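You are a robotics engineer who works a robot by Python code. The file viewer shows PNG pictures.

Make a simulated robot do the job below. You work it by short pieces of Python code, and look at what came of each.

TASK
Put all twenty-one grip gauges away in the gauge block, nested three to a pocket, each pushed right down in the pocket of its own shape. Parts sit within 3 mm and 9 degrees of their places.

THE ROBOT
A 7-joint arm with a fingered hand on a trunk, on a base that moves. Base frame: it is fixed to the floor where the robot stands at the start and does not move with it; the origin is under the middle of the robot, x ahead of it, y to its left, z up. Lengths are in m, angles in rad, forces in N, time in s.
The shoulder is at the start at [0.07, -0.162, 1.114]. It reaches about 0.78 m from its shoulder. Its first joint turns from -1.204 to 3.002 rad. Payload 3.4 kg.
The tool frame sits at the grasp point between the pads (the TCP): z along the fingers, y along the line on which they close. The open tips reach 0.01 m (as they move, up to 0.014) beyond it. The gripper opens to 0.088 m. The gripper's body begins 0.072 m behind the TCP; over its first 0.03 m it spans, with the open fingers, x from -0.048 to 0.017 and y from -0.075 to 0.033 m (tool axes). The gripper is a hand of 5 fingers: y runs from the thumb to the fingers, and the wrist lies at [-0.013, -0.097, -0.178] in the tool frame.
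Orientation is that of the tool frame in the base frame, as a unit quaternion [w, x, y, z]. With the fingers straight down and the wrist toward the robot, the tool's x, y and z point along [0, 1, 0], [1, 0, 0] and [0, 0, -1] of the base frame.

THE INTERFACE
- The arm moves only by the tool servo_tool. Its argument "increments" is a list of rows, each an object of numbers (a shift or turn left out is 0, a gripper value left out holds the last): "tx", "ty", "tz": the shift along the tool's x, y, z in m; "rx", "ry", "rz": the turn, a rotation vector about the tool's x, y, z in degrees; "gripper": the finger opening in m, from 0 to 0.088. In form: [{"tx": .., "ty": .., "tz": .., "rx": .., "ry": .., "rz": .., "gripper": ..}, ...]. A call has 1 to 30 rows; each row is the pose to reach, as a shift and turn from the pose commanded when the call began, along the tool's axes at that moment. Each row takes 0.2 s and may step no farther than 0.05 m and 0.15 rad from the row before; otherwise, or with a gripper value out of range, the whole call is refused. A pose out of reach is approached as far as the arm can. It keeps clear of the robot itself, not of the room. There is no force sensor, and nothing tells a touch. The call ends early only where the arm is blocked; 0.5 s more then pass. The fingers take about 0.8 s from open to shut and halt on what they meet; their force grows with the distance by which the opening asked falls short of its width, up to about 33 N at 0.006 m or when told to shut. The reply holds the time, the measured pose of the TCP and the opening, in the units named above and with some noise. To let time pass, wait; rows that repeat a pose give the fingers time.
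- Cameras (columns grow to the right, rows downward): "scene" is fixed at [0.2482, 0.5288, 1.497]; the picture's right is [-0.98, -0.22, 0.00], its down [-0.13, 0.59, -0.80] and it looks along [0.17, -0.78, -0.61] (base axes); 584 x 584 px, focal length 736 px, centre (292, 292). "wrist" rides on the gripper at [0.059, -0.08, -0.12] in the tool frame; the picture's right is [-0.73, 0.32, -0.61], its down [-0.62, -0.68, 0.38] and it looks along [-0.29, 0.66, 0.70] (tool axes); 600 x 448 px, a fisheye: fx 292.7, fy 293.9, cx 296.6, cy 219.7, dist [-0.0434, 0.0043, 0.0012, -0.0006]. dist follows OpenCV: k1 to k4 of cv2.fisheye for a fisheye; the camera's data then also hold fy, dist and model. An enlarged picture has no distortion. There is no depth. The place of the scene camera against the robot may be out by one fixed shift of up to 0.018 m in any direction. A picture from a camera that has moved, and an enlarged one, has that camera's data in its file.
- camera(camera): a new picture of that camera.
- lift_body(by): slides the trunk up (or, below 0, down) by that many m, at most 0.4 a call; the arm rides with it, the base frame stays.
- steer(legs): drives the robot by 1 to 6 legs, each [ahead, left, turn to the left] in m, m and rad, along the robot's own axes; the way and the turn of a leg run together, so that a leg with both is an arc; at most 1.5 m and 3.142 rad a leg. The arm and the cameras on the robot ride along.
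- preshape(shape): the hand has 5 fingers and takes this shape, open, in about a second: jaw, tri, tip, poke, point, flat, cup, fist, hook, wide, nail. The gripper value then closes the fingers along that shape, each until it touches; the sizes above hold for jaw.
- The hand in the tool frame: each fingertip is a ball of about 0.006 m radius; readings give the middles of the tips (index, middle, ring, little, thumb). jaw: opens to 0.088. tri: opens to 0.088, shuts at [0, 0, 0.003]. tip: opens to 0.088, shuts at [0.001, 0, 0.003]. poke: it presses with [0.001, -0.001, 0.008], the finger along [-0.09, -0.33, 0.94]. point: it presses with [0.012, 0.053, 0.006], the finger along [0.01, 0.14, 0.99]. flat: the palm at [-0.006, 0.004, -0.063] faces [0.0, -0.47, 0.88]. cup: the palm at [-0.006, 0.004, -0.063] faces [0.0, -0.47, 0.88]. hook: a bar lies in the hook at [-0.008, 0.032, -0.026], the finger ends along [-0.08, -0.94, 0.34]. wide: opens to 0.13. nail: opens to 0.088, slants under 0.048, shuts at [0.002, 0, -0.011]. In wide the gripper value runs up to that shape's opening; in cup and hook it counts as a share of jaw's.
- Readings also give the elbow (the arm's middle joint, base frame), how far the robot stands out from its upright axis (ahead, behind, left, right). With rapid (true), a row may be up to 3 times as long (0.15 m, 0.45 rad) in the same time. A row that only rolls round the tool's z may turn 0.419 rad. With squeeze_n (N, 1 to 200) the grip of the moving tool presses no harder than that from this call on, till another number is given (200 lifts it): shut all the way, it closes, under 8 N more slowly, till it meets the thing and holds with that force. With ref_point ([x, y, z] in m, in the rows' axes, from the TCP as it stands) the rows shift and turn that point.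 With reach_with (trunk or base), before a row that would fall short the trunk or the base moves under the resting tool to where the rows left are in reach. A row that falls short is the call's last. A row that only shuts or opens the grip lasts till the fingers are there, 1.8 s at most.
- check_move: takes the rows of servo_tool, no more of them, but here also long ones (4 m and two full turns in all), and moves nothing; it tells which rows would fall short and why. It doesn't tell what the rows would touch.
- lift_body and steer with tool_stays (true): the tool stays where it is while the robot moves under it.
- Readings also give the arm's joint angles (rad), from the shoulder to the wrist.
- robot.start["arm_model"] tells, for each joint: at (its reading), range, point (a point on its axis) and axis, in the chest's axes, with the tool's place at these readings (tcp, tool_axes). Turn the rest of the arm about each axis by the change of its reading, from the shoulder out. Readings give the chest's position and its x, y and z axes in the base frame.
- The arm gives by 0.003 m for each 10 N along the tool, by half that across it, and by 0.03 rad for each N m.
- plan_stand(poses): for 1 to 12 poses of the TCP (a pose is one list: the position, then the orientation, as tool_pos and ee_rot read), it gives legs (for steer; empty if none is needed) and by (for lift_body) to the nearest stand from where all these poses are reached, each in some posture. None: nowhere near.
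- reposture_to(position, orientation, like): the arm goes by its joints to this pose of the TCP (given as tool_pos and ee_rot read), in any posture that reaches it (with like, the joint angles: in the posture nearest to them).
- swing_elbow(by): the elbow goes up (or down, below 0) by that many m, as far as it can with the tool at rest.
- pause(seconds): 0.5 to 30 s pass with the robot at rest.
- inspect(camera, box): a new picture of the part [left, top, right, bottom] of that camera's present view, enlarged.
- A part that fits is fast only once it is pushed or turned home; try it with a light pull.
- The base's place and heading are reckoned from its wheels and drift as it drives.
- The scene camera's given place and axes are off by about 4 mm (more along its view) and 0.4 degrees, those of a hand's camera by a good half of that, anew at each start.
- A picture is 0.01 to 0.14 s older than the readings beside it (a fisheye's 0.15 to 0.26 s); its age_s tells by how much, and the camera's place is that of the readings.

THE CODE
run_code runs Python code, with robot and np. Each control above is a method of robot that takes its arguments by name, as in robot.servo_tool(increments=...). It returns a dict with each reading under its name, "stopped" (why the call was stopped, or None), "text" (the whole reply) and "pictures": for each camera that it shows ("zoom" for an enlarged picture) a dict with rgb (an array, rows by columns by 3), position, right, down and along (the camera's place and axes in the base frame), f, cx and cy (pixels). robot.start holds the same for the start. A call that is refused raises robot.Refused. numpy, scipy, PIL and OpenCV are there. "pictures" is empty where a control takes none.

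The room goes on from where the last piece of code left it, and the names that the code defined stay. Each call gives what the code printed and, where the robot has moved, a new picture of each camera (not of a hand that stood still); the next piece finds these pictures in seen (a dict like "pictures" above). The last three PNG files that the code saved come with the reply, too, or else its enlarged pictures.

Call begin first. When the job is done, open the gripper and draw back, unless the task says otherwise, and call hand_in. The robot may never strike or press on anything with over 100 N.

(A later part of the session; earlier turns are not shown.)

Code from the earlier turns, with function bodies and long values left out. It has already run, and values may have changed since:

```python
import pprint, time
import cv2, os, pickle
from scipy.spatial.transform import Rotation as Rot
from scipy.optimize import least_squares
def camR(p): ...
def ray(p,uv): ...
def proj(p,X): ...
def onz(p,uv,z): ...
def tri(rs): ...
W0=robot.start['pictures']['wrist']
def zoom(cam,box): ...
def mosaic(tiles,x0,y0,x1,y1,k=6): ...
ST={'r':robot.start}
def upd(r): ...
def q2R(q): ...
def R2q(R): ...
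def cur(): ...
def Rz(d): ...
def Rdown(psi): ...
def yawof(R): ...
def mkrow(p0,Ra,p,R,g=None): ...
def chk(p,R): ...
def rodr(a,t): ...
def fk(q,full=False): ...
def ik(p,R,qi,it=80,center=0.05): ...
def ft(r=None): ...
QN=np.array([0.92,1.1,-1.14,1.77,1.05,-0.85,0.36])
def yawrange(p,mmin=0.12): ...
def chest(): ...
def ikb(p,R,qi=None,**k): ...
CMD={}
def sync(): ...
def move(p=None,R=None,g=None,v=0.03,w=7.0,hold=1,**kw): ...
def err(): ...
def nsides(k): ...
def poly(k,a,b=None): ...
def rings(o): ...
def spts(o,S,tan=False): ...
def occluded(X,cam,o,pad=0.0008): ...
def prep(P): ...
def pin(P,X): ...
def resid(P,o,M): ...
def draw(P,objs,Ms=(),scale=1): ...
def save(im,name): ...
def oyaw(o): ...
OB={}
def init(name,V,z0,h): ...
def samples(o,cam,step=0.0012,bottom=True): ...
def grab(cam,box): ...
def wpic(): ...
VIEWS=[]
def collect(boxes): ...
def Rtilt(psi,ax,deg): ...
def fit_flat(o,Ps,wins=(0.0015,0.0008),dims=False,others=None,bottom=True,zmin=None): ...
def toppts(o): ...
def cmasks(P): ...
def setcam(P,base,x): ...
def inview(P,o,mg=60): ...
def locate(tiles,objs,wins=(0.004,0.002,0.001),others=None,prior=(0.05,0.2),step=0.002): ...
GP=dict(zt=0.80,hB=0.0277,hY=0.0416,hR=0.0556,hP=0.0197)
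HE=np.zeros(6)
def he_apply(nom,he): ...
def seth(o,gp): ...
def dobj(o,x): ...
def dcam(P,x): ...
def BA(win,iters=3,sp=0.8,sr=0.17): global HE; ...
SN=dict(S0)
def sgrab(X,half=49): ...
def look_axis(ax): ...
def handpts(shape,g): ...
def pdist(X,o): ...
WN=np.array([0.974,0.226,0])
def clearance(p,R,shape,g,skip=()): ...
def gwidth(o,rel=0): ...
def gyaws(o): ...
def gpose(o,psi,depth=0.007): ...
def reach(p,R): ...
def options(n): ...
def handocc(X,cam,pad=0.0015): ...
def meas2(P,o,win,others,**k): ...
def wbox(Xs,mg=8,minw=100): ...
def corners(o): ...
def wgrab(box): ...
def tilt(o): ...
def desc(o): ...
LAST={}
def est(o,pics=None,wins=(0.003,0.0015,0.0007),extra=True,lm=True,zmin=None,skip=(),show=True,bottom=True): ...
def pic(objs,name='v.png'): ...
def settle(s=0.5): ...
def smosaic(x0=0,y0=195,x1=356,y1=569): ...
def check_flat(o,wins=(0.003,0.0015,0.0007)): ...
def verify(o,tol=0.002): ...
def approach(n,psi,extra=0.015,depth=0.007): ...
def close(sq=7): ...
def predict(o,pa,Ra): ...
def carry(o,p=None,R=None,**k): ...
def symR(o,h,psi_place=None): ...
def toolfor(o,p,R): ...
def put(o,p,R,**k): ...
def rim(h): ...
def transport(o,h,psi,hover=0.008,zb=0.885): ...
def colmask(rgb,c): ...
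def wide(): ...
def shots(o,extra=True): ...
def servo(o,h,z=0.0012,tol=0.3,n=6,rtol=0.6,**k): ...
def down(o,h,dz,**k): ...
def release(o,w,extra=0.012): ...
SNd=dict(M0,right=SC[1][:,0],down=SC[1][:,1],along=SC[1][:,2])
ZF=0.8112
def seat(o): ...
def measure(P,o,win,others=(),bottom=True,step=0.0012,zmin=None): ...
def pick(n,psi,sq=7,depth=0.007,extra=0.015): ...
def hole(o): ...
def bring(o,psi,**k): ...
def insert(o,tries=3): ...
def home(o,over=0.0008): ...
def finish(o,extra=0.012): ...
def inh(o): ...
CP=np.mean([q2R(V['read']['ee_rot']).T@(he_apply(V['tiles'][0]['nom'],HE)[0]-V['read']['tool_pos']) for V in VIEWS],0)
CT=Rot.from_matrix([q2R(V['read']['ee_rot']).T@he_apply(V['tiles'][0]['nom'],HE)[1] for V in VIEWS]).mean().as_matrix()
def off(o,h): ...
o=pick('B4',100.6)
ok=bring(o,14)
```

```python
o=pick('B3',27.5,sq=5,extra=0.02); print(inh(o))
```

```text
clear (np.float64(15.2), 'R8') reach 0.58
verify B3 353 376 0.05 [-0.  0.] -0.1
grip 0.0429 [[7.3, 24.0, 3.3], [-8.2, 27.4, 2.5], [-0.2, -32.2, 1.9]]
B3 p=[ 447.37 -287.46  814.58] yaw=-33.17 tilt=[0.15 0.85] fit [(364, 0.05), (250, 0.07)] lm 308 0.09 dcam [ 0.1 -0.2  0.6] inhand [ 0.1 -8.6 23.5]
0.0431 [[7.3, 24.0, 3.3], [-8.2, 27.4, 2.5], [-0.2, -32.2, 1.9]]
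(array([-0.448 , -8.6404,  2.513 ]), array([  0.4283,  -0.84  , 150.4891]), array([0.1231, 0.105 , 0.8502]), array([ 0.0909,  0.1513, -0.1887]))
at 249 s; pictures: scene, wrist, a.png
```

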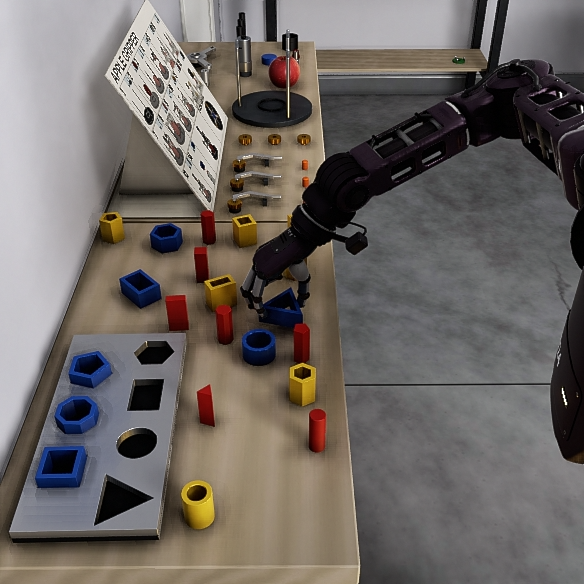

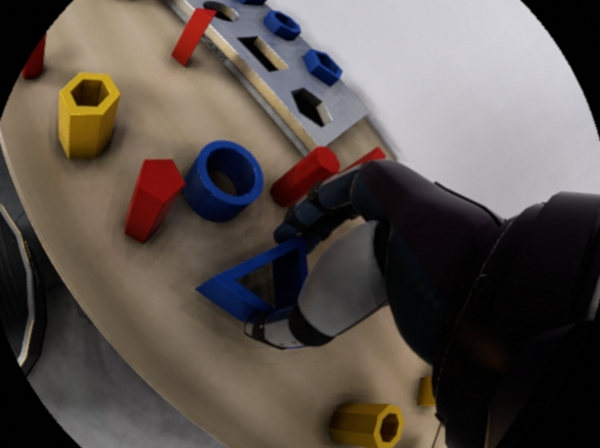

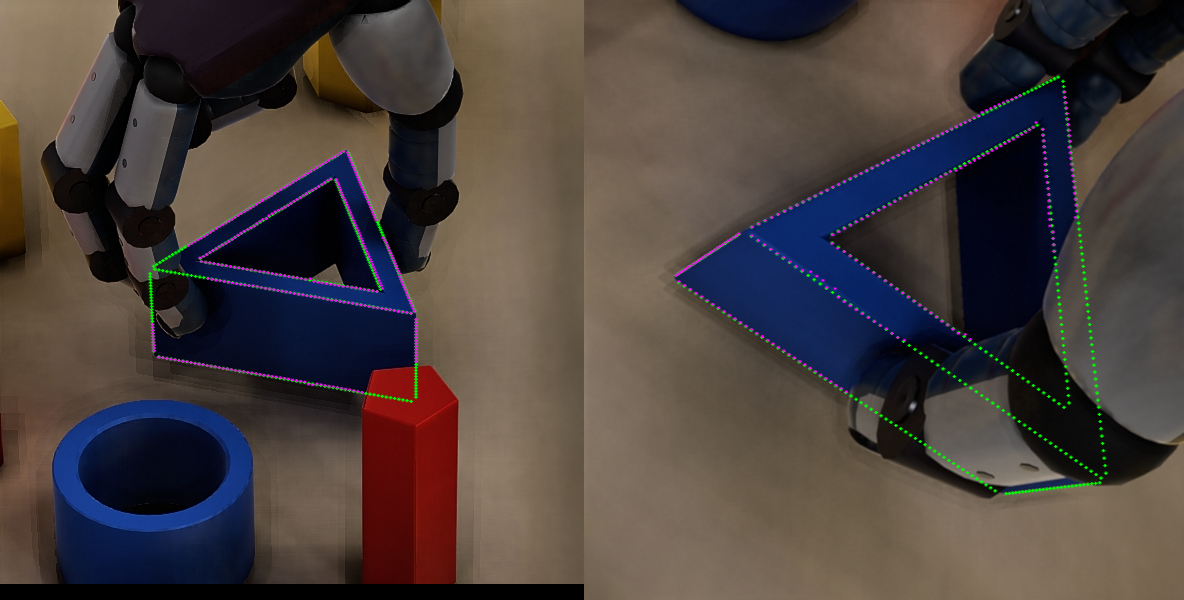

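```python
settle(3); est(o,extra=False); print(inh(o),ST['r']['gripper_width'])
if abs(o['p'][2]-0.8146)<0.001:
    ok=bring(o,74); print(ok); pic([o,hole(o)],'a.png')
```

```text
B3 p=[ 447.42 -287.73  814.26] yaw=-33.18 tilt=[0.13 0.86] fit [(364, 0.05), (249, 0.06)] lm 0 None dcam [ 0.1 -0.5  0.4] inhand [-0.1 -8.6 23.6]
(array([-0.4935, -8.603 ,  2.5817]), array([  0.4001,  -0.8581, 150.4869]), array([ 0.1201, -0.1434,  0.6014]), array([ 0.0895,  0.1653, -0.2022])) 0.0431
place yaw 74.4 reach 0.43
B3 p=[552.83  68.43 828.74] yaw=14.21 tilt=[-0.38  0.09] fit [(315, 0.06), (246, 0.13)] lm 177 0.11 dcam [-0.3  0.2 -0.4] inhand [-1.  -7.9 23.3]
   off [0.04 0.25 6.1 ] rot [-0.1 -0.4  0.5] | inhand [-0.9 -8.2  2.7] [  0.6  -1.  150.2] | tool [-0.5 -0.  -1.1] [ 0.1 -0.2 -0. ] trunk 1.1352
   off [-0.1   1.32  3.46] rot [-0.   0.1 -0. ] | inhand [-0.8 -8.5  1.8] [  0.4  -1.1 150.1] | tool [-0.3  1.6 -1.1] [-0.1  0.1 -0.1] trunk 1.1352
   off [-0.14  0.3   0.87] rot [ 0. -0.  0.] | inhand [-0.8 -8.6  1.7] [  0.4  -1.1 150.2] | tool [-0.5  1.9 -1.8] [-0.1 -0.  -0. ] trunk 1.1352
   off [ 0.52 -0.23  1.71] rot [-0.   0.2 -0.2] | inhand [-0.4 -8.4  2.2] [  0.5  -1.  150.2] | tool [ 0.5  1.2 -0.7] [-0.   0.1 -0.2] trunk 1.1352
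   off [ 0.1  -0.01  1.55] rot [-0.1  0.1 -0.1] | inhand [-0.4 -8.4  2.2] [  0.5  -1.1 150.3] | tool [ 0.4  1.3 -0.5] [-0.2  0.  -0. ] trunk 1.1352
True
at 267 s; pictures: scene, wrist, a.png
```

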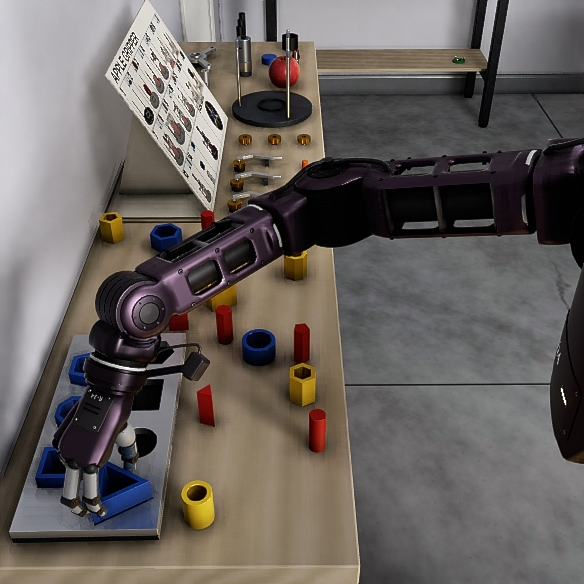

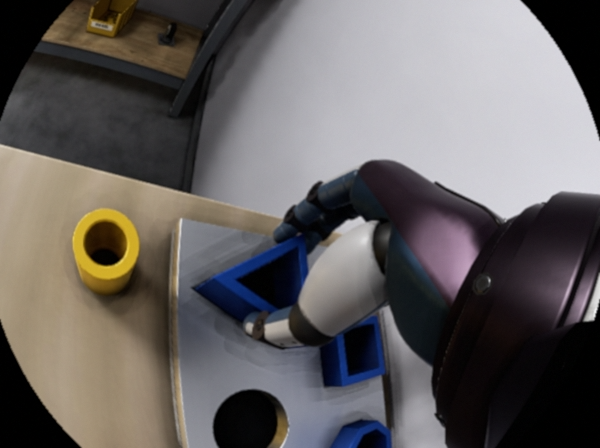

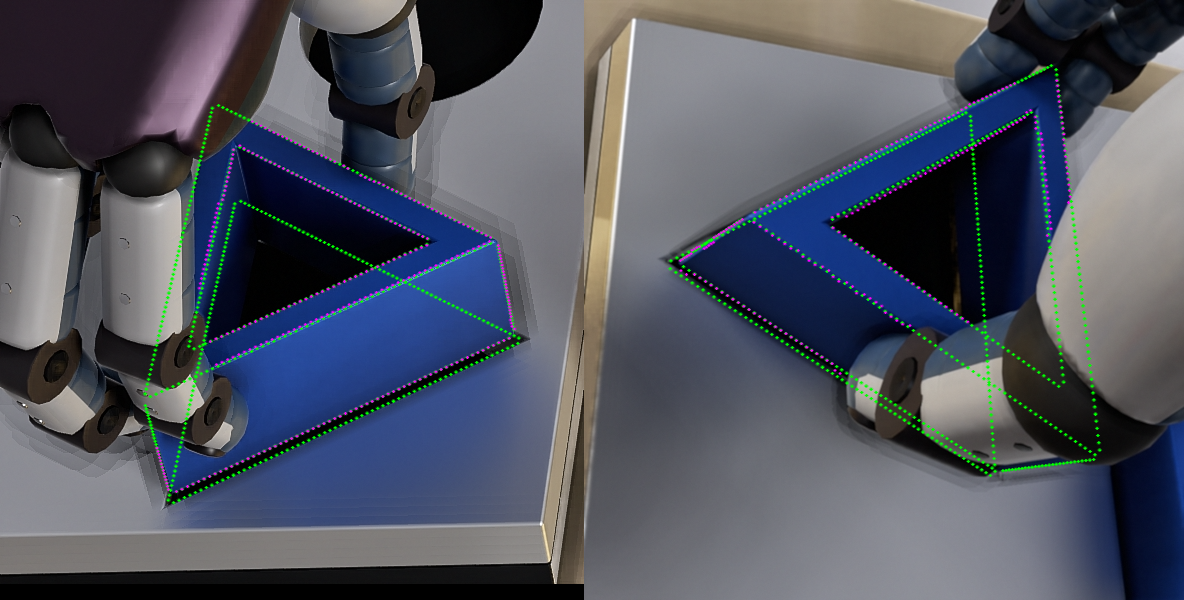

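```python
if insert(o): home(o); finish(o,0.014)
for n in ['BC']: options(n)
```

```text
off [ 0.98 -0.06 -3.84] rot [-0.7  0.9  0.3] | inhand [-0.3 -8.8  1.4] [  1.3  -0.4 149.9] | tool [ 1.8  1.8 -2.3] [-0.1  0.   0. ] trunk 1.1352
   lag -1.04 [(246, 0.07), (211, 0.16)]
   off [-0.42 -0.43 -7.7 ] rot [-0.   0.1  0.1] | inhand [-0.7 -8.4  1.9] [  0.5  -1.  150.1] | tool [-0.5  0.9 -0.5] [-0.1  0.  -0.1] trunk 1.1352
   lag 1.25 [(244, 0.07), (210, 0.14)]
   off [  0.18  -0.52 -11.69] rot [ 0.2 -0.   0.1] | inhand [-0.5 -8.   2.1] [  0.2  -1.1 150.1] | tool [0.2 0.3 0.2] [-0.1  0.1  0. ] trunk 1.1352
   lag 0.55 [(221, 0.06), (205, 0.09)]
   over floor -0.25
open 0.0644 [[8.1, 39.2, 2.9], [-7.2, 39.5, 2.7], [-0.6, -39.5, 2.0]]
B3 p=[552.79  67.78 811.36] yaw=13.98 tilt=[-0.02 -0.26] fit [(322, 0.04), (261, 0.12)] lm 131 0.1 dcam [-1.9  0.3  0.8] inhand [-2.2 -7.2 46.1]
SEAT B3 dz 0.16
   off [  0.    -0.4  -11.28] rot [ 0.3 -0.   0.2] | inhand [-0.4 -7.9 25.3] [  0.2  -1.1 149.9] | tool [ 0.6  0.  -0.2] [-0.   0.1 -0.1] trunk 1.1352
   final B3 p=[552.87  67.58 811.2 ] yaw=13.98 tilt=[0. 0.] [ 0.08 -0.6 ]
BC: [-60 w45 ((11.5), 'R8') r-1] [-45 w45 ((3.2), 'R8') r-1] [-30 w45 ((-0.6), 'R8') r0.02] [-15 w45 ((-6.9), 'R8') r0.14] [0 w45 ((-4.9), 'R8') r0.31] [15 w45 ((2.2), 'R5') r0.46] [30 w45 ((4.9), 'R8') r0.54] [45 w45 ((1.1), 'R8') r0.64] [60 w45 ((4.4), 'R8') r0.55] [75 w45 ((9.8), 'R8') r0.42] [90 w45 ((14.0), 'R8') r0.29] [105 w45 ((21.0), 'R8') r0.16] [120 w45 ((18.5), 'R8') r0.05]
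at 277 s; pictures: scene, wrist, c.png
```

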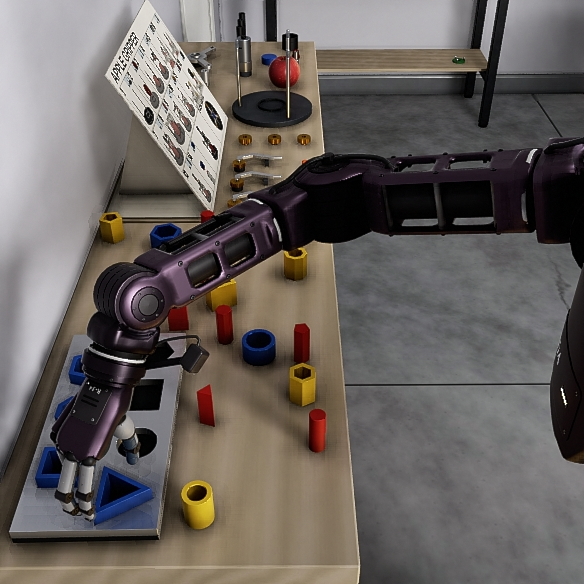

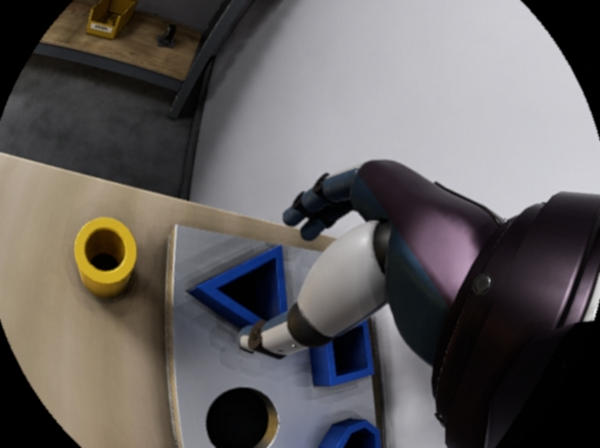

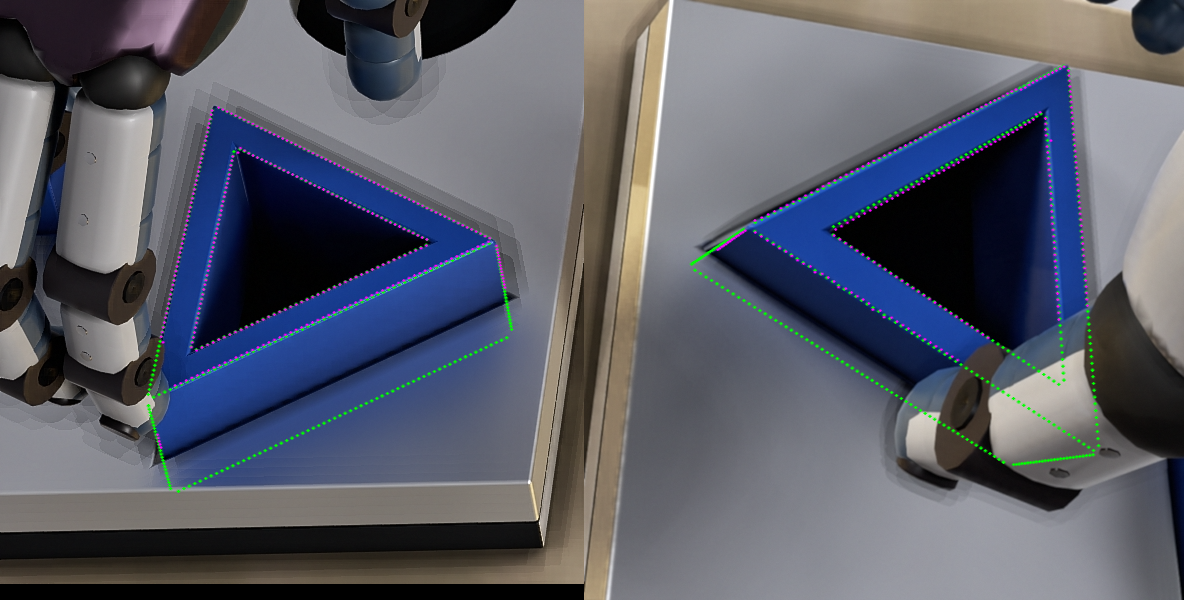

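```python
def placeopts(n,depth=0.007,extra=0.014,shape='tri'):
    o=dict(OB[n]); h=hole(o); o['p']=np.array([h['p'][0],h['p'][1],ZF]); o['R']=Rz(oyaw(h)); s=n+' place: '
    nest=[c+o['k'] for c in 'BYR']
    for psi in gyaws(o):
        p,R,w=gpose(o,psi,depth); rr=reach(p,R)
        if rr>0.1: s+=f"[{psi:.0f} w{w*1000:.0f} {clearance(p,R,shape,w+extra,nest)} r{rr}] ".replace('np.float64','')
    print(s)
placeopts('BC')
o=pick('BC',90,sq=7)
ok=bring(o,40); print(ok)
if insert(o): home(o); finish(o)
```

```text
BC place: [-30 w45 ((14.5), 'B8') r0.11] [-15 w45 ((11.3), 'B8') r0.17] [0 w45 ((9.6), 'B8') r0.25] [15 w45 ((12.0), 'B4') r0.35] [30 w45 ((9.5), 'B4') r0.45] [45 w45 ((6.5), 'B4') r0.52] [60 w45 ((7.2), 'B3') r0.52] [75 w45 ((4.3), 'B3') r0.44] [90 w45 ((2.2), 'B3') r0.31] [105 w45 ((4.8), 'B3') r0.14] 
clear (np.float64(14.0), 'R8') reach 0.29
verify BC 144 292 0.06 [-0.  0.] -0.0
grip 0.0393 [[7.5, 25.1, 3.8], [-6.7, 24.0, 2.8], [0.5, -28.3, 2.5]]
BC p=[ 466.61 -216.25  813.32] yaw=-0.01 tilt=[-1.61 -0.6 ] fit [(140, 0.09), (142, 0.08)] lm 163 0.16 dcam [ 0.1 -0.3  0.3] inhand [ 0.5 -0.9 22.1]
0.0396 [[6.3, 25.0, 2.2], [-6.7, 24.0, 2.8], [0.5, -28.3, 2.5]]
place yaw 40.0 reach 0.46
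BC p=[564.54 -11.47 831.68] yaw=-50.00 tilt=[0.48 0.22] fit [(247, 0.1), (174, 0.06)] lm 357 0.11 dcam [-0.7 -0.9 -0.3] inhand [ 0.8  0.6 22.2]
   off [1.38 0.18 9.04] rot [-0.2  0.5  0. ] | inhand [ 1.  -0.5  2.1] [  0.3  -1.5 179.9] | tool [ 1.4 -0.1  0.3] [ 0.2 -0.3 -0.1] trunk 1.1325
   off [-1.66  0.7   2.86] rot [-0.2  0.5  0. ] | inhand [ 1.1 -0.7  1.8] [  0.2  -1.5 180. ] | tool [0.2 0.8 0.3] [-0.1  0.3 -0. ] trunk 1.1325
   off [-0.53 -0.23  1.99] rot [-0.1  0.3  0. ] | inhand [ 1.5 -0.7  2. ] [   0.    -1.5 -180. ] | tool [0.  0.1 1.1] [-0.   0.2  0. ] trunk 1.1325
   off [-0.48  1.25  0.09] rot [1.4 1.9 0. ] | inhand [ 1.3 -0.8  2.1] [  0.2   0.6 179.9] | tool [ 0.2  1.1 -0.1] [-0.   0.4 -0.1] trunk 1.1325
   off [ 0.86 -0.1   1.66] rot [ 0.2 -0.3  0. ] | inhand [ 1.2 -0.6  2.4] [  0.2   0.7 180. ] | tool [0.8 0.8 0.7] [ 0.1 -0.   0. ] trunk 1.1325
   off [-0.34 -0.56  0.87] rot [ 0.2 -0.3  0. ] | inhand [ 1.3 -0.8  2.1] [  0.3   0.6 179.8] | tool [ 0.4  0.3 -0. ] [ 0.2 -0.  -0.1] trunk 1.1367
   off [-0.36 -0.59  0.79] rot [ 0.2 -0.3  0. ] | inhand [ 1.3 -0.8  2.1] [  0.4   0.6 179.9] | tool [ 0.1 -0.2 -0.3] [ 0.2 -0.  -0.1] trunk 1.1367
   off [0.59 0.22 1.91] rot [-0.9 -2.2  0. ] | inhand [ 1.2 -1.   1.9] [ -0.5  -1.4 179.9] | tool [0.2 0.8 0.3] [ 0.2 -0.  -0.1] trunk 1.1367
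False
   off [-0.23  0.7  -3.98] rot [ 0.7 -0.1 -0. ] | inhand [ 1.6 -1.1  1.9] [  0.1   1.2 179.9] | tool [ 0.5  0.5 -0.9] [ 0.2 -0.1 -0.1] trunk 1.1367
   lag -1.18 [(204, 0.09), (144, 0.07)]
   off [-0.26  0.08 -8.46] rot [-1.9 -2.7  0. ] | inhand [ 1.3 -0.9  2.2] [ -0.2  -2.5 179.9] | tool [-0.8  0.9 -0.2] [ 0.2 -0.1 -0.1] trunk 1.1367
   lag 0.48 [(200, 0.09), (136, 0.07)]
   off [ -0.48   0.37 -11.38] rot [-0.1 -0.9  0. ] | inhand [ 1.2 -0.7  2.3] [ -0.1   0.  179.9] | tool [-0.6  0.5  0.8] [ 0.2  0.  -0.1] trunk 1.1367
   lag 0.86 [(198, 0.1), (135, 0.08)]
   over floor 0.06
open 0.0584 [[8.4, 35.1, 3.0], [-6.8, 34.9, 4.6], [0.3, -36.0, 2.4]]
BC p=[562.59 -11.43 811.01] yaw=-50.02 tilt=[-0.38  0.16] fit [(213, 0.09), (180, 0.06)] lm 287 0.14 dcam [ 0.3 -0.7  0.2] inhand [ 1.4 -2.3 46. ]
SEAT BC dz -0.19
   off [ -0.57   0.22 -11.63] rot [-0.2 -0.4  0. ] | inhand [ 0.9 -2.6 26.2] [  0.5   0.3 180. ] | tool [0.4 1.9 0.4] [ 0.2  0.  -0. ] trunk 1.1367
   final BC p=[562.36 -11.2  811.2 ] yaw=-50.02 tilt=[0. 0.] [-0.8   0.45]
at 319 s; pictures: scene, wrist, a.png, c.png
```

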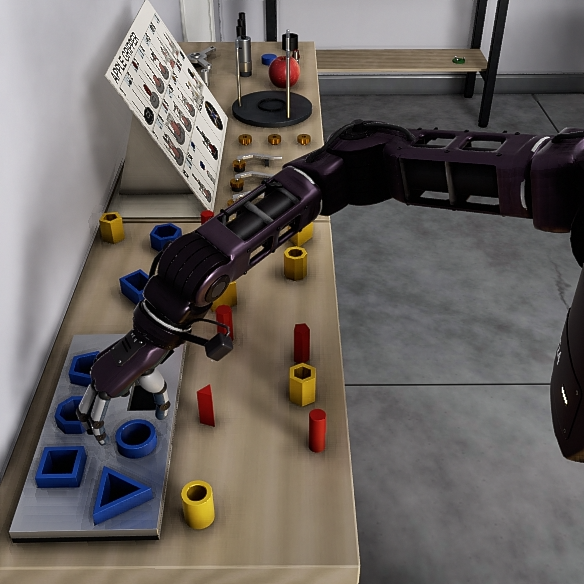

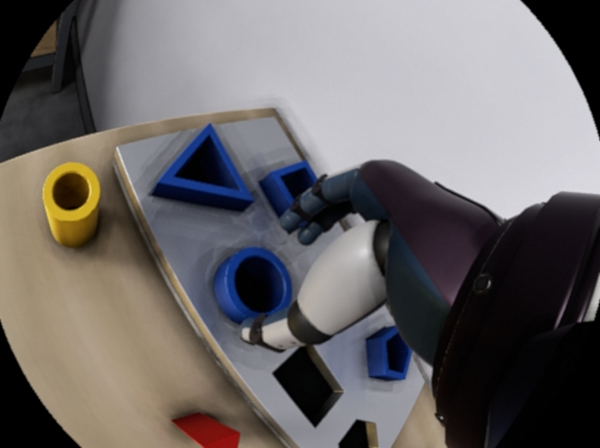

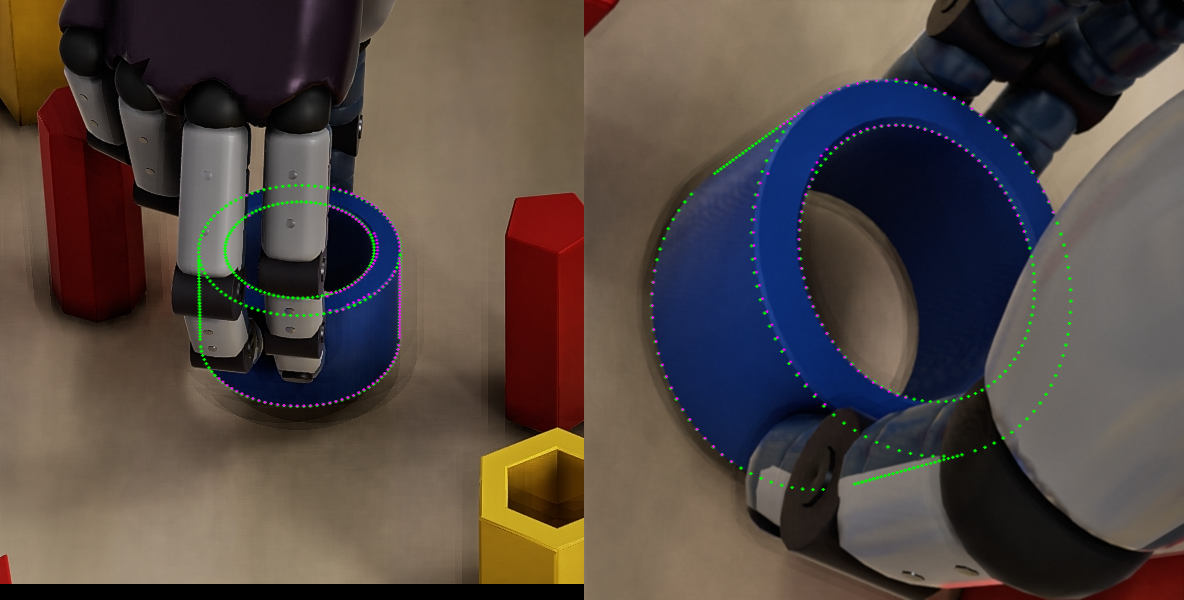

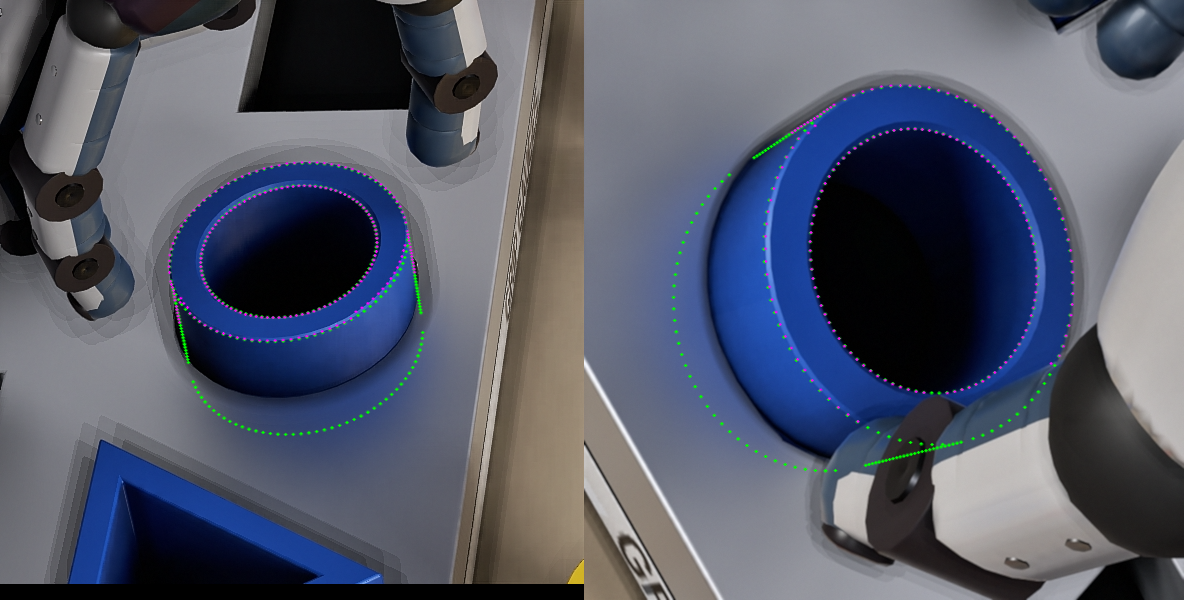

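```python
move(CMD['p']+[0,0,0.05],v=0.015)
move([0.58,0.07,0.95],Rdown(60)); settle()
Pw=wgrab([150,40,330,220]); 
im=Pw['rgb'].copy()
def wl(d,z,s): return WN*d+np.array([-0.226,0.974,0])*s+[0,0,z]
for d,z,c in [(0.70,0,(0,255,0)),(0.72,0,(255,0,0)),(0.70,GP['zt'],(0,255,255))]:
    for s in np.arange(-0.2,3,0.05):
        X=wl(d,z,s)
        if (X-Pw['position'])@Pw['Rc'][:,2]>0.05:
            u=pin(Pw,X); cv2.circle(im,(int(u[0]),int(u[1])),1,c,-1)
save(cv2.resize((255*(im/255.)**0.6).astype(np.uint8),None,fx=1.8,fy=1.8,interpolation=cv2.INTER_CUBIC),'a.png')
Ps=sgrab([0.78,-0.5,0.85],70); save(Ps['rgb'],'b.png')
```

```text
at 323 s; pictures: scene, wrist, a.png, b.png
```

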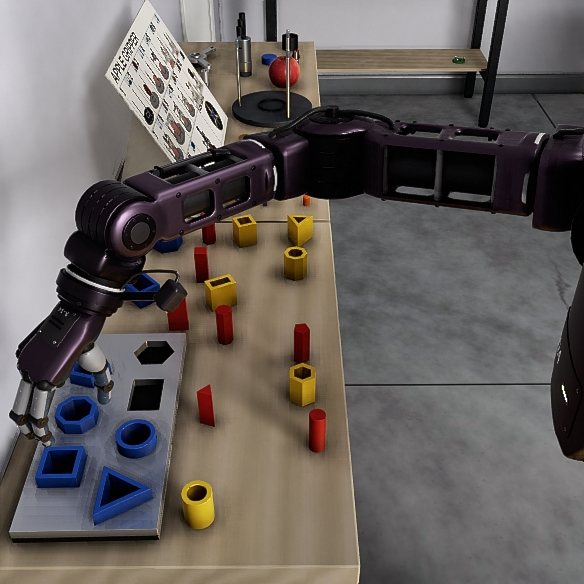

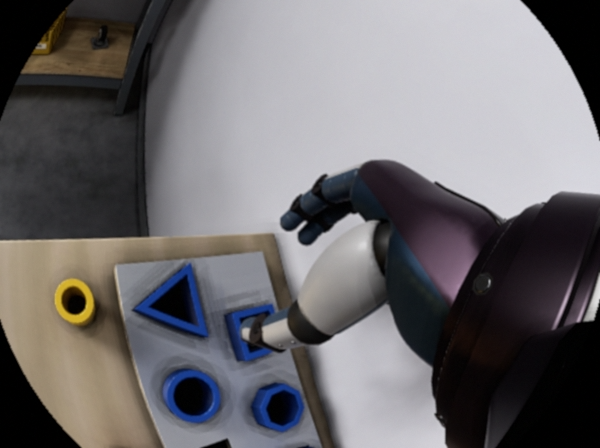

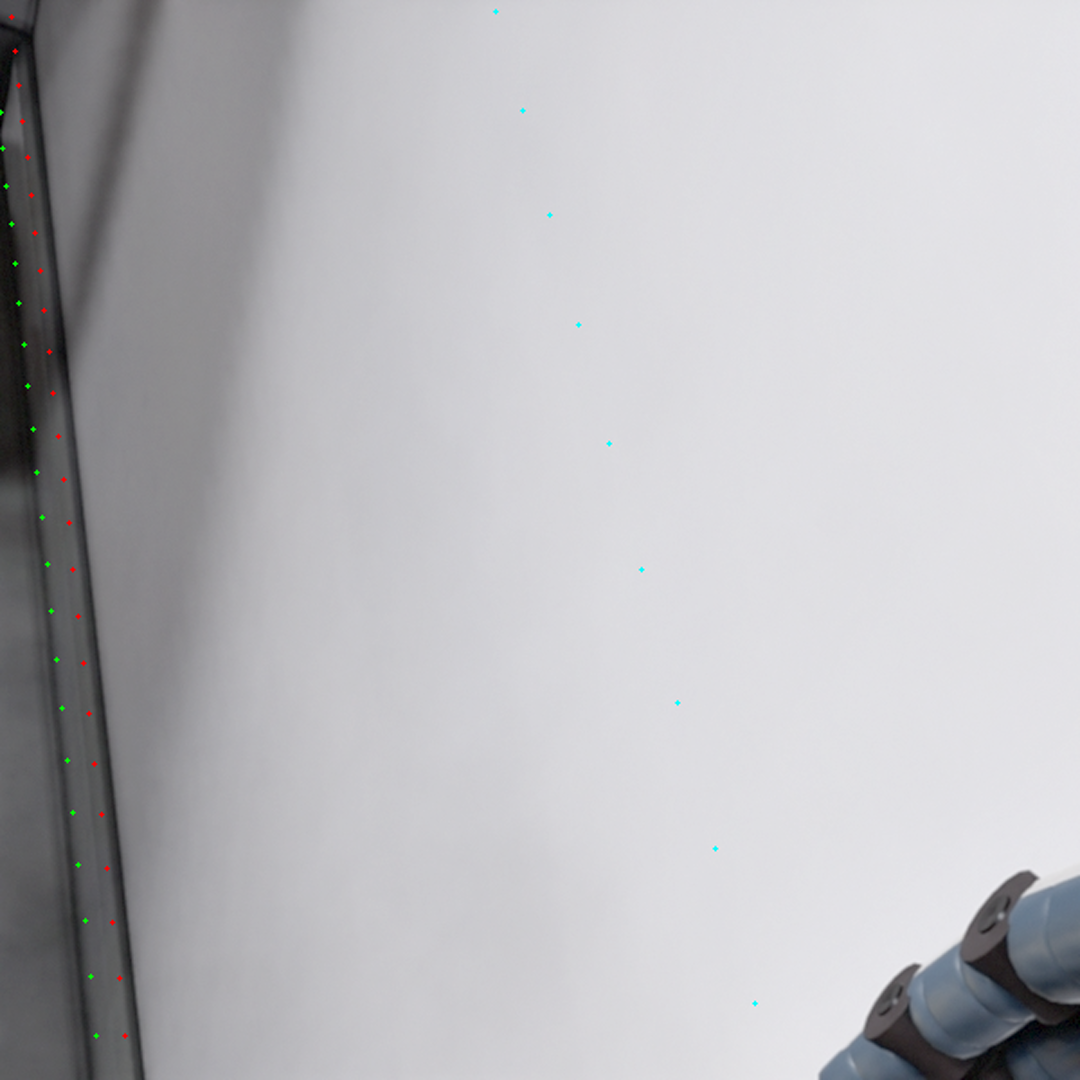

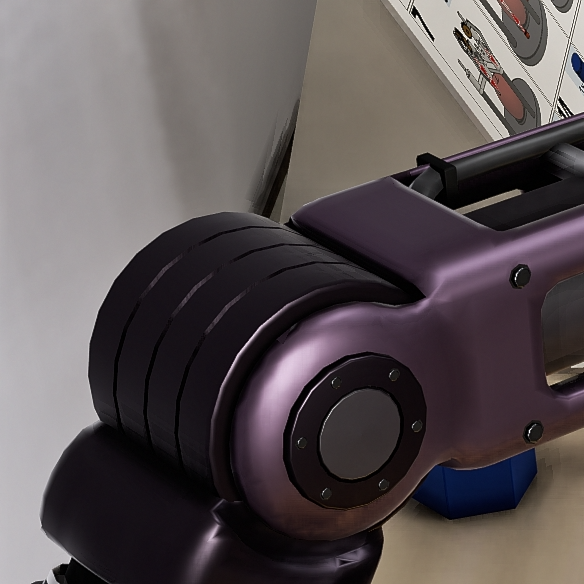

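```python
def asdict(P): return dict(P,right=P['Rc'][:,0],down=P['Rc'][:,1],along=P['Rc'][:,2])
WN=np.array([np.cos(np.radians(13.75)),np.sin(np.radians(13.75)),0]); WT=np.array([-WN[1],WN[0],0])
D=asdict(Pw)
for uv in [(90,1070),(50,700),(22,400)]:
    X=onz(D,np.array(uv)/1.8,0); print('foot',X@WN,X@WT)
for uv in [(143,1070),(102,700),(70,400)]:
    print('top',[round(onz(D,np.array(uv)/1.8,z)@WN,4) for z in(0.06,0.08,0.1,0.12)])
for uv in [(5,1730),(400,700),(590,190)]: X=onz(SNd,uv,GP['zt']); print('far edge',X@WN,X@WT)
for uv in [(1983,170),(2064,1100),(2100,1650)]: X=onz(SNd,uv,GP['zt']); print('front edge',X@WN,X@WT)
for n in ['Y5','B6','R6','Y4','Y3','P4','P5','P3']: print(n,OB[n]['p']@WN,OB[n]['p']@WT)
# poster corners from the two start pictures
Sd=asdict(SN); Wd=dict(W0)
print('poster foot',onz(Sd,(215,212),GP['zt']),onz(Sd,(227,148),GP['zt']))
print('poster top',tri([ray(Sd,(105,76)),ray(W0,(375,117))]))
```

```text
foot 0.6973869404386825 0.3622434433455035
foot 0.700049695692243 0.6987109895539294
foot 0.7061000438868843 1.0224000825696045
top [np.float64(0.7194), np.float64(0.7147), np.float64(0.71), np.float64(0.7053)]
top [np.float64(0.7245), np.float64(0.7197), np.float64(0.7149), np.float64(0.7101)]
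top [np.float64(0.7304), np.float64(0.7255), np.float64(0.7206), np.float64(0.7157)]
far edge 0.6982117896999469 -0.1066662319197589
far edge 0.6925186887155824 -0.4240653551102719
far edge 0.6898702317957602 -0.6631521031123583
front edge 0.2809301769931997 -0.6630500617114925
front edge 0.2878477331922218 -0.2703445862536068
front edge 0.2928982034817038 -0.11599779676682563
Y5 0.6560502413063043 -0.6257301720771145
B6 0.5617960845746043 -0.6011824615030554
R6 0.49093404153250464 -0.6104565083931976
Y4 0.42988429735028927 -0.6090544258208752
Y3 0.3377533427189591 -0.6110539062426873
P4 0.6221942640919829 -0.10513894218757792
P5 0.6222246634054144 -0.2650305934104179
P3 0.5531510997831793 -0.06516384084527296
poster foot [ 0.6418 -0.5713  0.8012] [ 0.6942 -0.8246  0.8012]
poster top (array([ 0.784 , -0.5112,  1.0621]), [np.float64(0.0030113958084879086), np.float64(0.0030113958084882356)])
at 323 s; pictures: none, as the robot has not moved
```

```python
WN=np.array([np.cos(np.radians(12.9)),np.sin(np.radians(12.9)),0]); WT=np.array([-WN[1],WN[0],0]); WD=0.704
def posterdist(X):
    d,s,z=X@WN,X@WT,X[:,2]
    a=np.maximum(0,s+0.670); b=np.maximum(0,((0.495+(z-0.80)*0.585)-d)*0.863); c=np.maximum(0,z-1.08)
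    return np.sqrt(a*a+b*b+c*c)
def armclear(q,c,Cm):
    p,R,ps,ax=fk(q,True); pts=np.vstack([ps[3]+(ps[5]-ps[3])*t for t in np.linspace(0,1,8)]+[ps[5]+(p+R@[-0.013,-0.05,-0.11]-ps[5])*t for t in np.linspace(0,1,5)])@Cm.T+c
    return min(posterdist(pts).min(),(WD-pts@WN).min())-0.05
def standreach(p,R,s,th,d=0.0,z=1.135):
    c=WN*d+WT*s+[0,0,z]; Cm=Rz(th); q,e,m=ik(Cm.T@(p-c),Cm.T@R,QN,it=40)
    return (min(m,q[3]-0.45) if e<1e-3 else -1),armclear(q,c,Cm)
def placepose(n,psi):
    o=dict(OB[n]); h=OB['P'+o['k']]; o['p']=np.array([h['p'][0],h['p'][1],ZF]); o['R']=Rz(oyaw(h)); return gpose(o,psi)[:2]
need={n+'@%d'%psi:gpose(OB[n],psi)[:2] for n,psi in [('BR',54),('B6',0),('Y5',-30),('R6',0),('Y4',-55),('Y4',35),('Y3',-24),('R4',15),('YR',-50),('RR',-72),('RR',108)]}
need.update({'>'+n+'@%d'%psi:placepose(n,psi) for n,psi in [('B6',44),('BR',14),('RR',104),('Y5',50),('Y4',14),('Y3',74)]})
print(list(need))
t=time.time()
for th in [13,30,45]:
    for s in [-0.1,-0.2,-0.3]:
        rr=[standreach(p,R,s,th) for p,R in need.values()]
        print(th,s,' '.join('%5.2f'%r[0] for r in rr),'| armclear',np.round([r[1] for r in rr[1:4]],3))
print(time.time()-t)
```

```text
['BR@54', 'B6@0', 'Y5@-30', 'R6@0', 'Y4@-55', 'Y4@35', 'Y3@-24', 'R4@15', 'YR@-50', 'RR@-72', 'RR@108', '>B6@44', '>BR@14', '>RR@104', '>Y5@50', '>Y4@14', '>Y3@74']
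13 -0.1  0.37  0.49 -1.00  0.68  0.14  0.62  0.60  0.65 -1.00  0.00  0.03  0.56  0.28  0.23  0.52  0.30  0.51 | armclear [0.039 0.05  0.089]
13 -0.2  0.51  0.56  0.08  0.55 -1.00  0.83  0.28  0.48 -1.00  0.01  0.18  0.49  0.22  0.31  0.52  0.28  0.49 | armclear [0.039 0.029 0.089]
13 -0.3  0.56  0.40  0.27  0.33 -1.00  0.53 -1.00  0.30  0.02  0.00  0.28  0.43  0.21  0.34  0.51 -1.00  0.10 | armclear [0.039 0.029 0.089]
30 -0.1  0.48  0.62 -1.00  0.79  0.51  0.44  0.47  0.76 -1.00 -1.00  0.07  0.71  0.25  0.28  0.59  0.25  0.53 | armclear [0.039 0.041 0.089]
30 -0.2  0.67  0.81  0.43  0.73  0.19  0.65  0.25  0.51 -1.00 -1.00  0.23  0.54  0.15  0.37  0.54  0.24  0.51 | armclear [0.039 0.029 0.089]
30 -0.3  0.67  0.53  0.26  0.47 -1.00  0.46 -1.00  0.34 -1.00  0.00  0.33  0.41  0.15  0.41  0.49  0.23  0.51 | armclear [0.039 0.029 0.089]
45 -0.1  0.16  0.58 -1.00  0.61  0.52  0.38  0.22  0.52  0.28 -1.00  0.20  0.64  0.39  0.42  0.83  0.22  0.60 | armclear [0.039 0.039 0.089]
45 -0.2  0.56  0.72  0.56  0.50  0.44  0.52  0.22  0.49 -1.00 -1.00  0.41  0.50  0.11  0.44  0.66  0.19  0.52 | armclear [0.039 0.029 0.089]
45 -0.3  0.84  0.71  0.36  0.44  0.17  0.43  0.00  0.27 -1.00 -1.00  0.46  0.47  0.07  0.46  0.52  0.19  0.49 | armclear [0.039 0.029 0.089]
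4.972628593444824
at 323 s; pictures: none, as the robot has not moved
```

```python
move([0.47,-0.22,1.0],Rdown(10))
TW={'R':np.eye(3),'t':np.zeros(3)}
def cur():
    r=ST['r']; return TW['R']@np.array(r['tool_pos'])+TW['t'],TW['R']@q2R(r['ee_rot'])
def chest():
    r=ST['r']; return TW['R']@np.array(r['chest position'])+TW['t'],TW['R']@np.array(r['chest axes']).T
def wgrab(box):
    P=grab('wrist',box); P['raw']=P['nom']; P['nom']=(TW['R']@P['nom'][0]+TW['t'],TW['R']@P['nom'][1]); P['position'],P['Rc']=he_apply(P['nom'],HE); return P
def drive(s,th,d=0.0):
    x,y,hd=ST['r']['robot x, y, heading']; b=TW['R']@np.array([x,y,0])+TW['t']; hd=np.degrees(hd+np.arctan2(TW['R'][1,0],TW['R'][0,0]))
    c0,C0=b.copy(),Rz(hd); rel=(C0.T@(CMD['p']-c0),C0.T@CMD['R'])
    v=Rz(hd).T@(WN*d+WT*s-b); legs=[[float(v[0]),float(v[1]),0.0],[0.0,0.0,float(np.radians(th-hd))]]
    print(legs); r=upd(robot.steer(legs=legs)); print(r['text']); settle(1.0); sync()
drive(-0.2,32)
```

```text
[[0.04430373854613704, -0.1906331039773424, 0.0], [0.0, 0.0, 0.5635053606381855]]
clock: 329.9
tool_pos: [0.5582, -0.1231, 0.9998]
ee_rot: [-0.002, 0.405, 0.914, -0.001]
gripper_width: 0.0584
shape: tri
fingertips: [[0.0084, 0.0351, 0.003], [-0.0068, 0.0349, 0.0046], [-0.0213, -0.0057, -0.0463], [-0.0296, -0.0071, -0.0517], [0.0003, -0.036, 0.0024]]
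joint angles: [1.531, 1.211, -1.372, 2.162, 1.19, -1.257, 0.82]
elbow: [0.4507, -0.4546, 1.1392]
trunk travel left (down, up): [-0.625, 0.315]
robot x, y, heading: [0.0431, -0.1901, 0.557]
stands out: [0.531, 0.261, 0.261, 0.51]
chest position: [0.046, -0.1903, 1.1392]
chest axes: [[0.8462, 0.5329, -0.0003], [-0.5329, 0.8462, 0.0022], [0.0014, -0.0017, 1.0]]
at 331 s; pictures: scene, wrist
```

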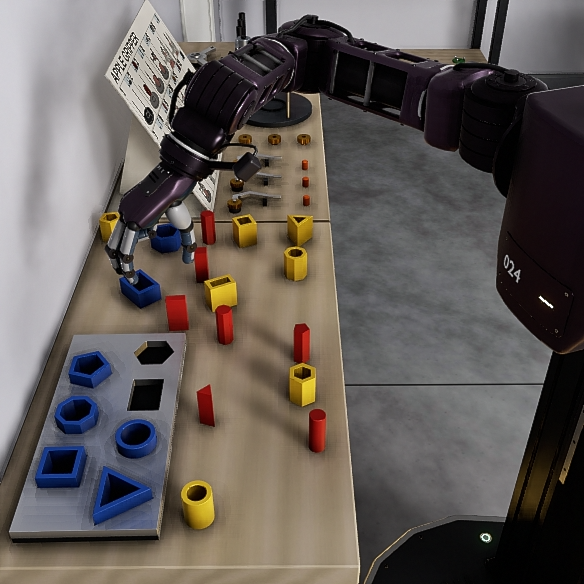

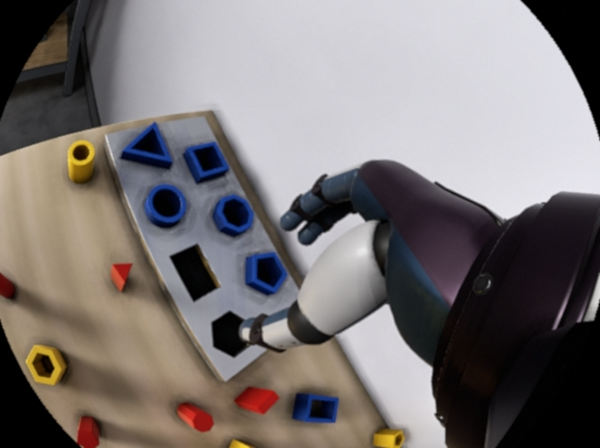

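```python
def rigid(pa,Ra,pb,Rb,planar=False):
    """A with b = A a, from lists of poses"""
    pa,pb=np.array(pa),np.array(pb); c=pa.mean(0)
    def mk(x):
        R=Rot.from_rotvec(np.radians([0,0,x[5]] if planar else x[3:])).as_matrix(); return R,c-R@c+x[:3]/1000
    def f(x):
        R,t=mk(x); return np.r_[((pa@R.T+t-pb)*1000/0.7).ravel(),np.concatenate([np.degrees(Rot.from_matrix(R@a@b.T).as_rotvec())/0.12 for a,b in zip(Ra,Rb)]),x*1e-3]
    s=least_squares(f,np.zeros(6)); print('rigid',s.x.round(2),'rms',np.sqrt(np.mean(s.fun**2)).round(2)); return mk(s.x)
def coarse(tiles,rng_=0.03):
    objs=[o for o in OB.values() if not o.get('hidden')]
    TP={c:np.vstack([toppts(o) for o in objs if o['c']==c]+[np.zeros((0,3))]) for c in 'BYRP'}
    G=np.stack(np.meshgrid(np.arange(-rng_,rng_+1e-4,0.0015),np.arange(-rng_,rng_+1e-4,0.0015),[0],indexing='ij'),-1).reshape(-1,3); tot=np.zeros(len(G))
    for P in tiles:
        m=cmasks(P)
        for c in 'BYRP':
            X=TP[c]
            if len(X)==0: continue
            u=pin(P,X); X=X[(u>20).all(1)&(u<580).all(1)&((X-P['position'])@P['Rc'][:,2]>0)]
            if len(X)==0: continue
            u=np.clip(pin(P,X[None]-G[:,None]),0,599).astype(int); tot+=m[c][u[...,1],u[...,0]].sum(1)
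    return G[tot>=tot.max()-1].mean(0)
def anchor(poses):
    D=[]; g=None
    for p,R in poses:
        move(p,R); settle(1.0); tl=[wgrab(b) for b in ([140,130,290,280],[120,250,280,410],[40,130,180,270])]
        a=(tl[0]['position'].copy(),tl[0]['Rc'].copy()); g=coarse(tl)
        for P in tl: P['position']=P['position']+g
        r=locate(tl,[o for o in OB.values() if not o.get('hidden')],wins=(0.004,0.002,0.001,0.0007)); P=tl[0]
        Rt=P['Rc']@CT.T; pt=P['position']-Rt@CP; Ra=a[1]@CT.T; pa=a[0]-Ra@CP
        print(r,np.round(g*1000,1),np.round((pt-pa)*1000,1),np.degrees(Rot.from_matrix(Rt@Ra.T).as_rotvec()).round(2))
        D.append((pt,Rt,pa,Ra,CMD['p'].copy(),CMD['R'].copy()))
    pt,Rt,pa,Ra,pc,Rc=zip(*D)
    R,t=rigid(pa,Ra,pt,Rt,planar=True); TW['R'],TW['t']=R@TW['R'],R@TW['t']+t
    R,t=rigid(pc,Rc,pt,Rt); CMD['p'],CMD['R']=R@CMD['p']+t,R@CMD['R']; print(TW,err())
anchor([([0.57,-0.08,0.95],Rdown(35)),([0.60,-0.16,0.93],Rdown(20)),([0.55,-0.25,0.93],Rdown(50)),([0.62,-0.38,0.93],Rdown(10))])
for n in ['BR','B6','Y5']: options(n)
placeopts('BR'); placeopts('B6')
```

```text
(1170, 0.12051217748789964) [ 1.  -6.5  0. ] [-0.1 -7.  -0. ] [-0.09  0.05 -0.8 ]
(1161, 0.11086424263015797) [ 4.5 -7.5  0. ] [ 1.2 -7.4  0.2] [-0.08  0.12 -0.82]
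(1082, 0.09273155395504346) [ 2.3 -3.7  0. ] [-0.6 -5.4  0.6] [ 0.03  0.03 -0.7 ]
(835, 0.10241434372999839) [ 1.8 -5.4  0. ] [-2.8 -7.3  0.8] [ 0.04  0.   -0.76]
rigid [-0.6  -6.76  0.38  0.    0.   -0.76] rms 0.64
rigid [ 0.38 -7.29 -0.06  0.1   0.06 -0.61] rms 0.86
{'R': array([[ 0.9999,  0.0132,  0.    ],
       [-0.0132,  0.9999,  0.    ],
       [ 0.    ,  0.    ,  1.    ]]), 't': array([0.0023, 0.001 , 0.0004])} (array([-0.9, -0.5,  0.6]), array([ 0.15, -0.12,  0.16]))
BR: [-36 w54 ((38.2), 'RR') r0.07] [54 w38 ((47.5), 'R4') r0.67] 
B6: [-60 w46 ((23.1), 'R6') r0.07] [0 w46 ((18.2), 'R6') r0.85] [60 w46 ((29.4), 'R6') r0.29] [120 w46 ((50.1), 'R6') r-1] 
Y5: [-30 w32 ((0.4), 'wall') r0.44] [42 w32 ((-13.5), 'wall') r-1] [114 w32 ((-5.5), 'wall') r-1] 
BR place: [14 w38 ((19.1), 'B5') r0.16] [104 w54 ((2.3), 'BC') r0.4] 
B6 place: [44 w46 ((12.0), 'B5') r0.56] [104 w46 ((23.2), 'RR') r0.34]
at 342 s; pictures: scene, wrist, 602_zoom.png, 603_zoom.png, 604_zoom.png
```

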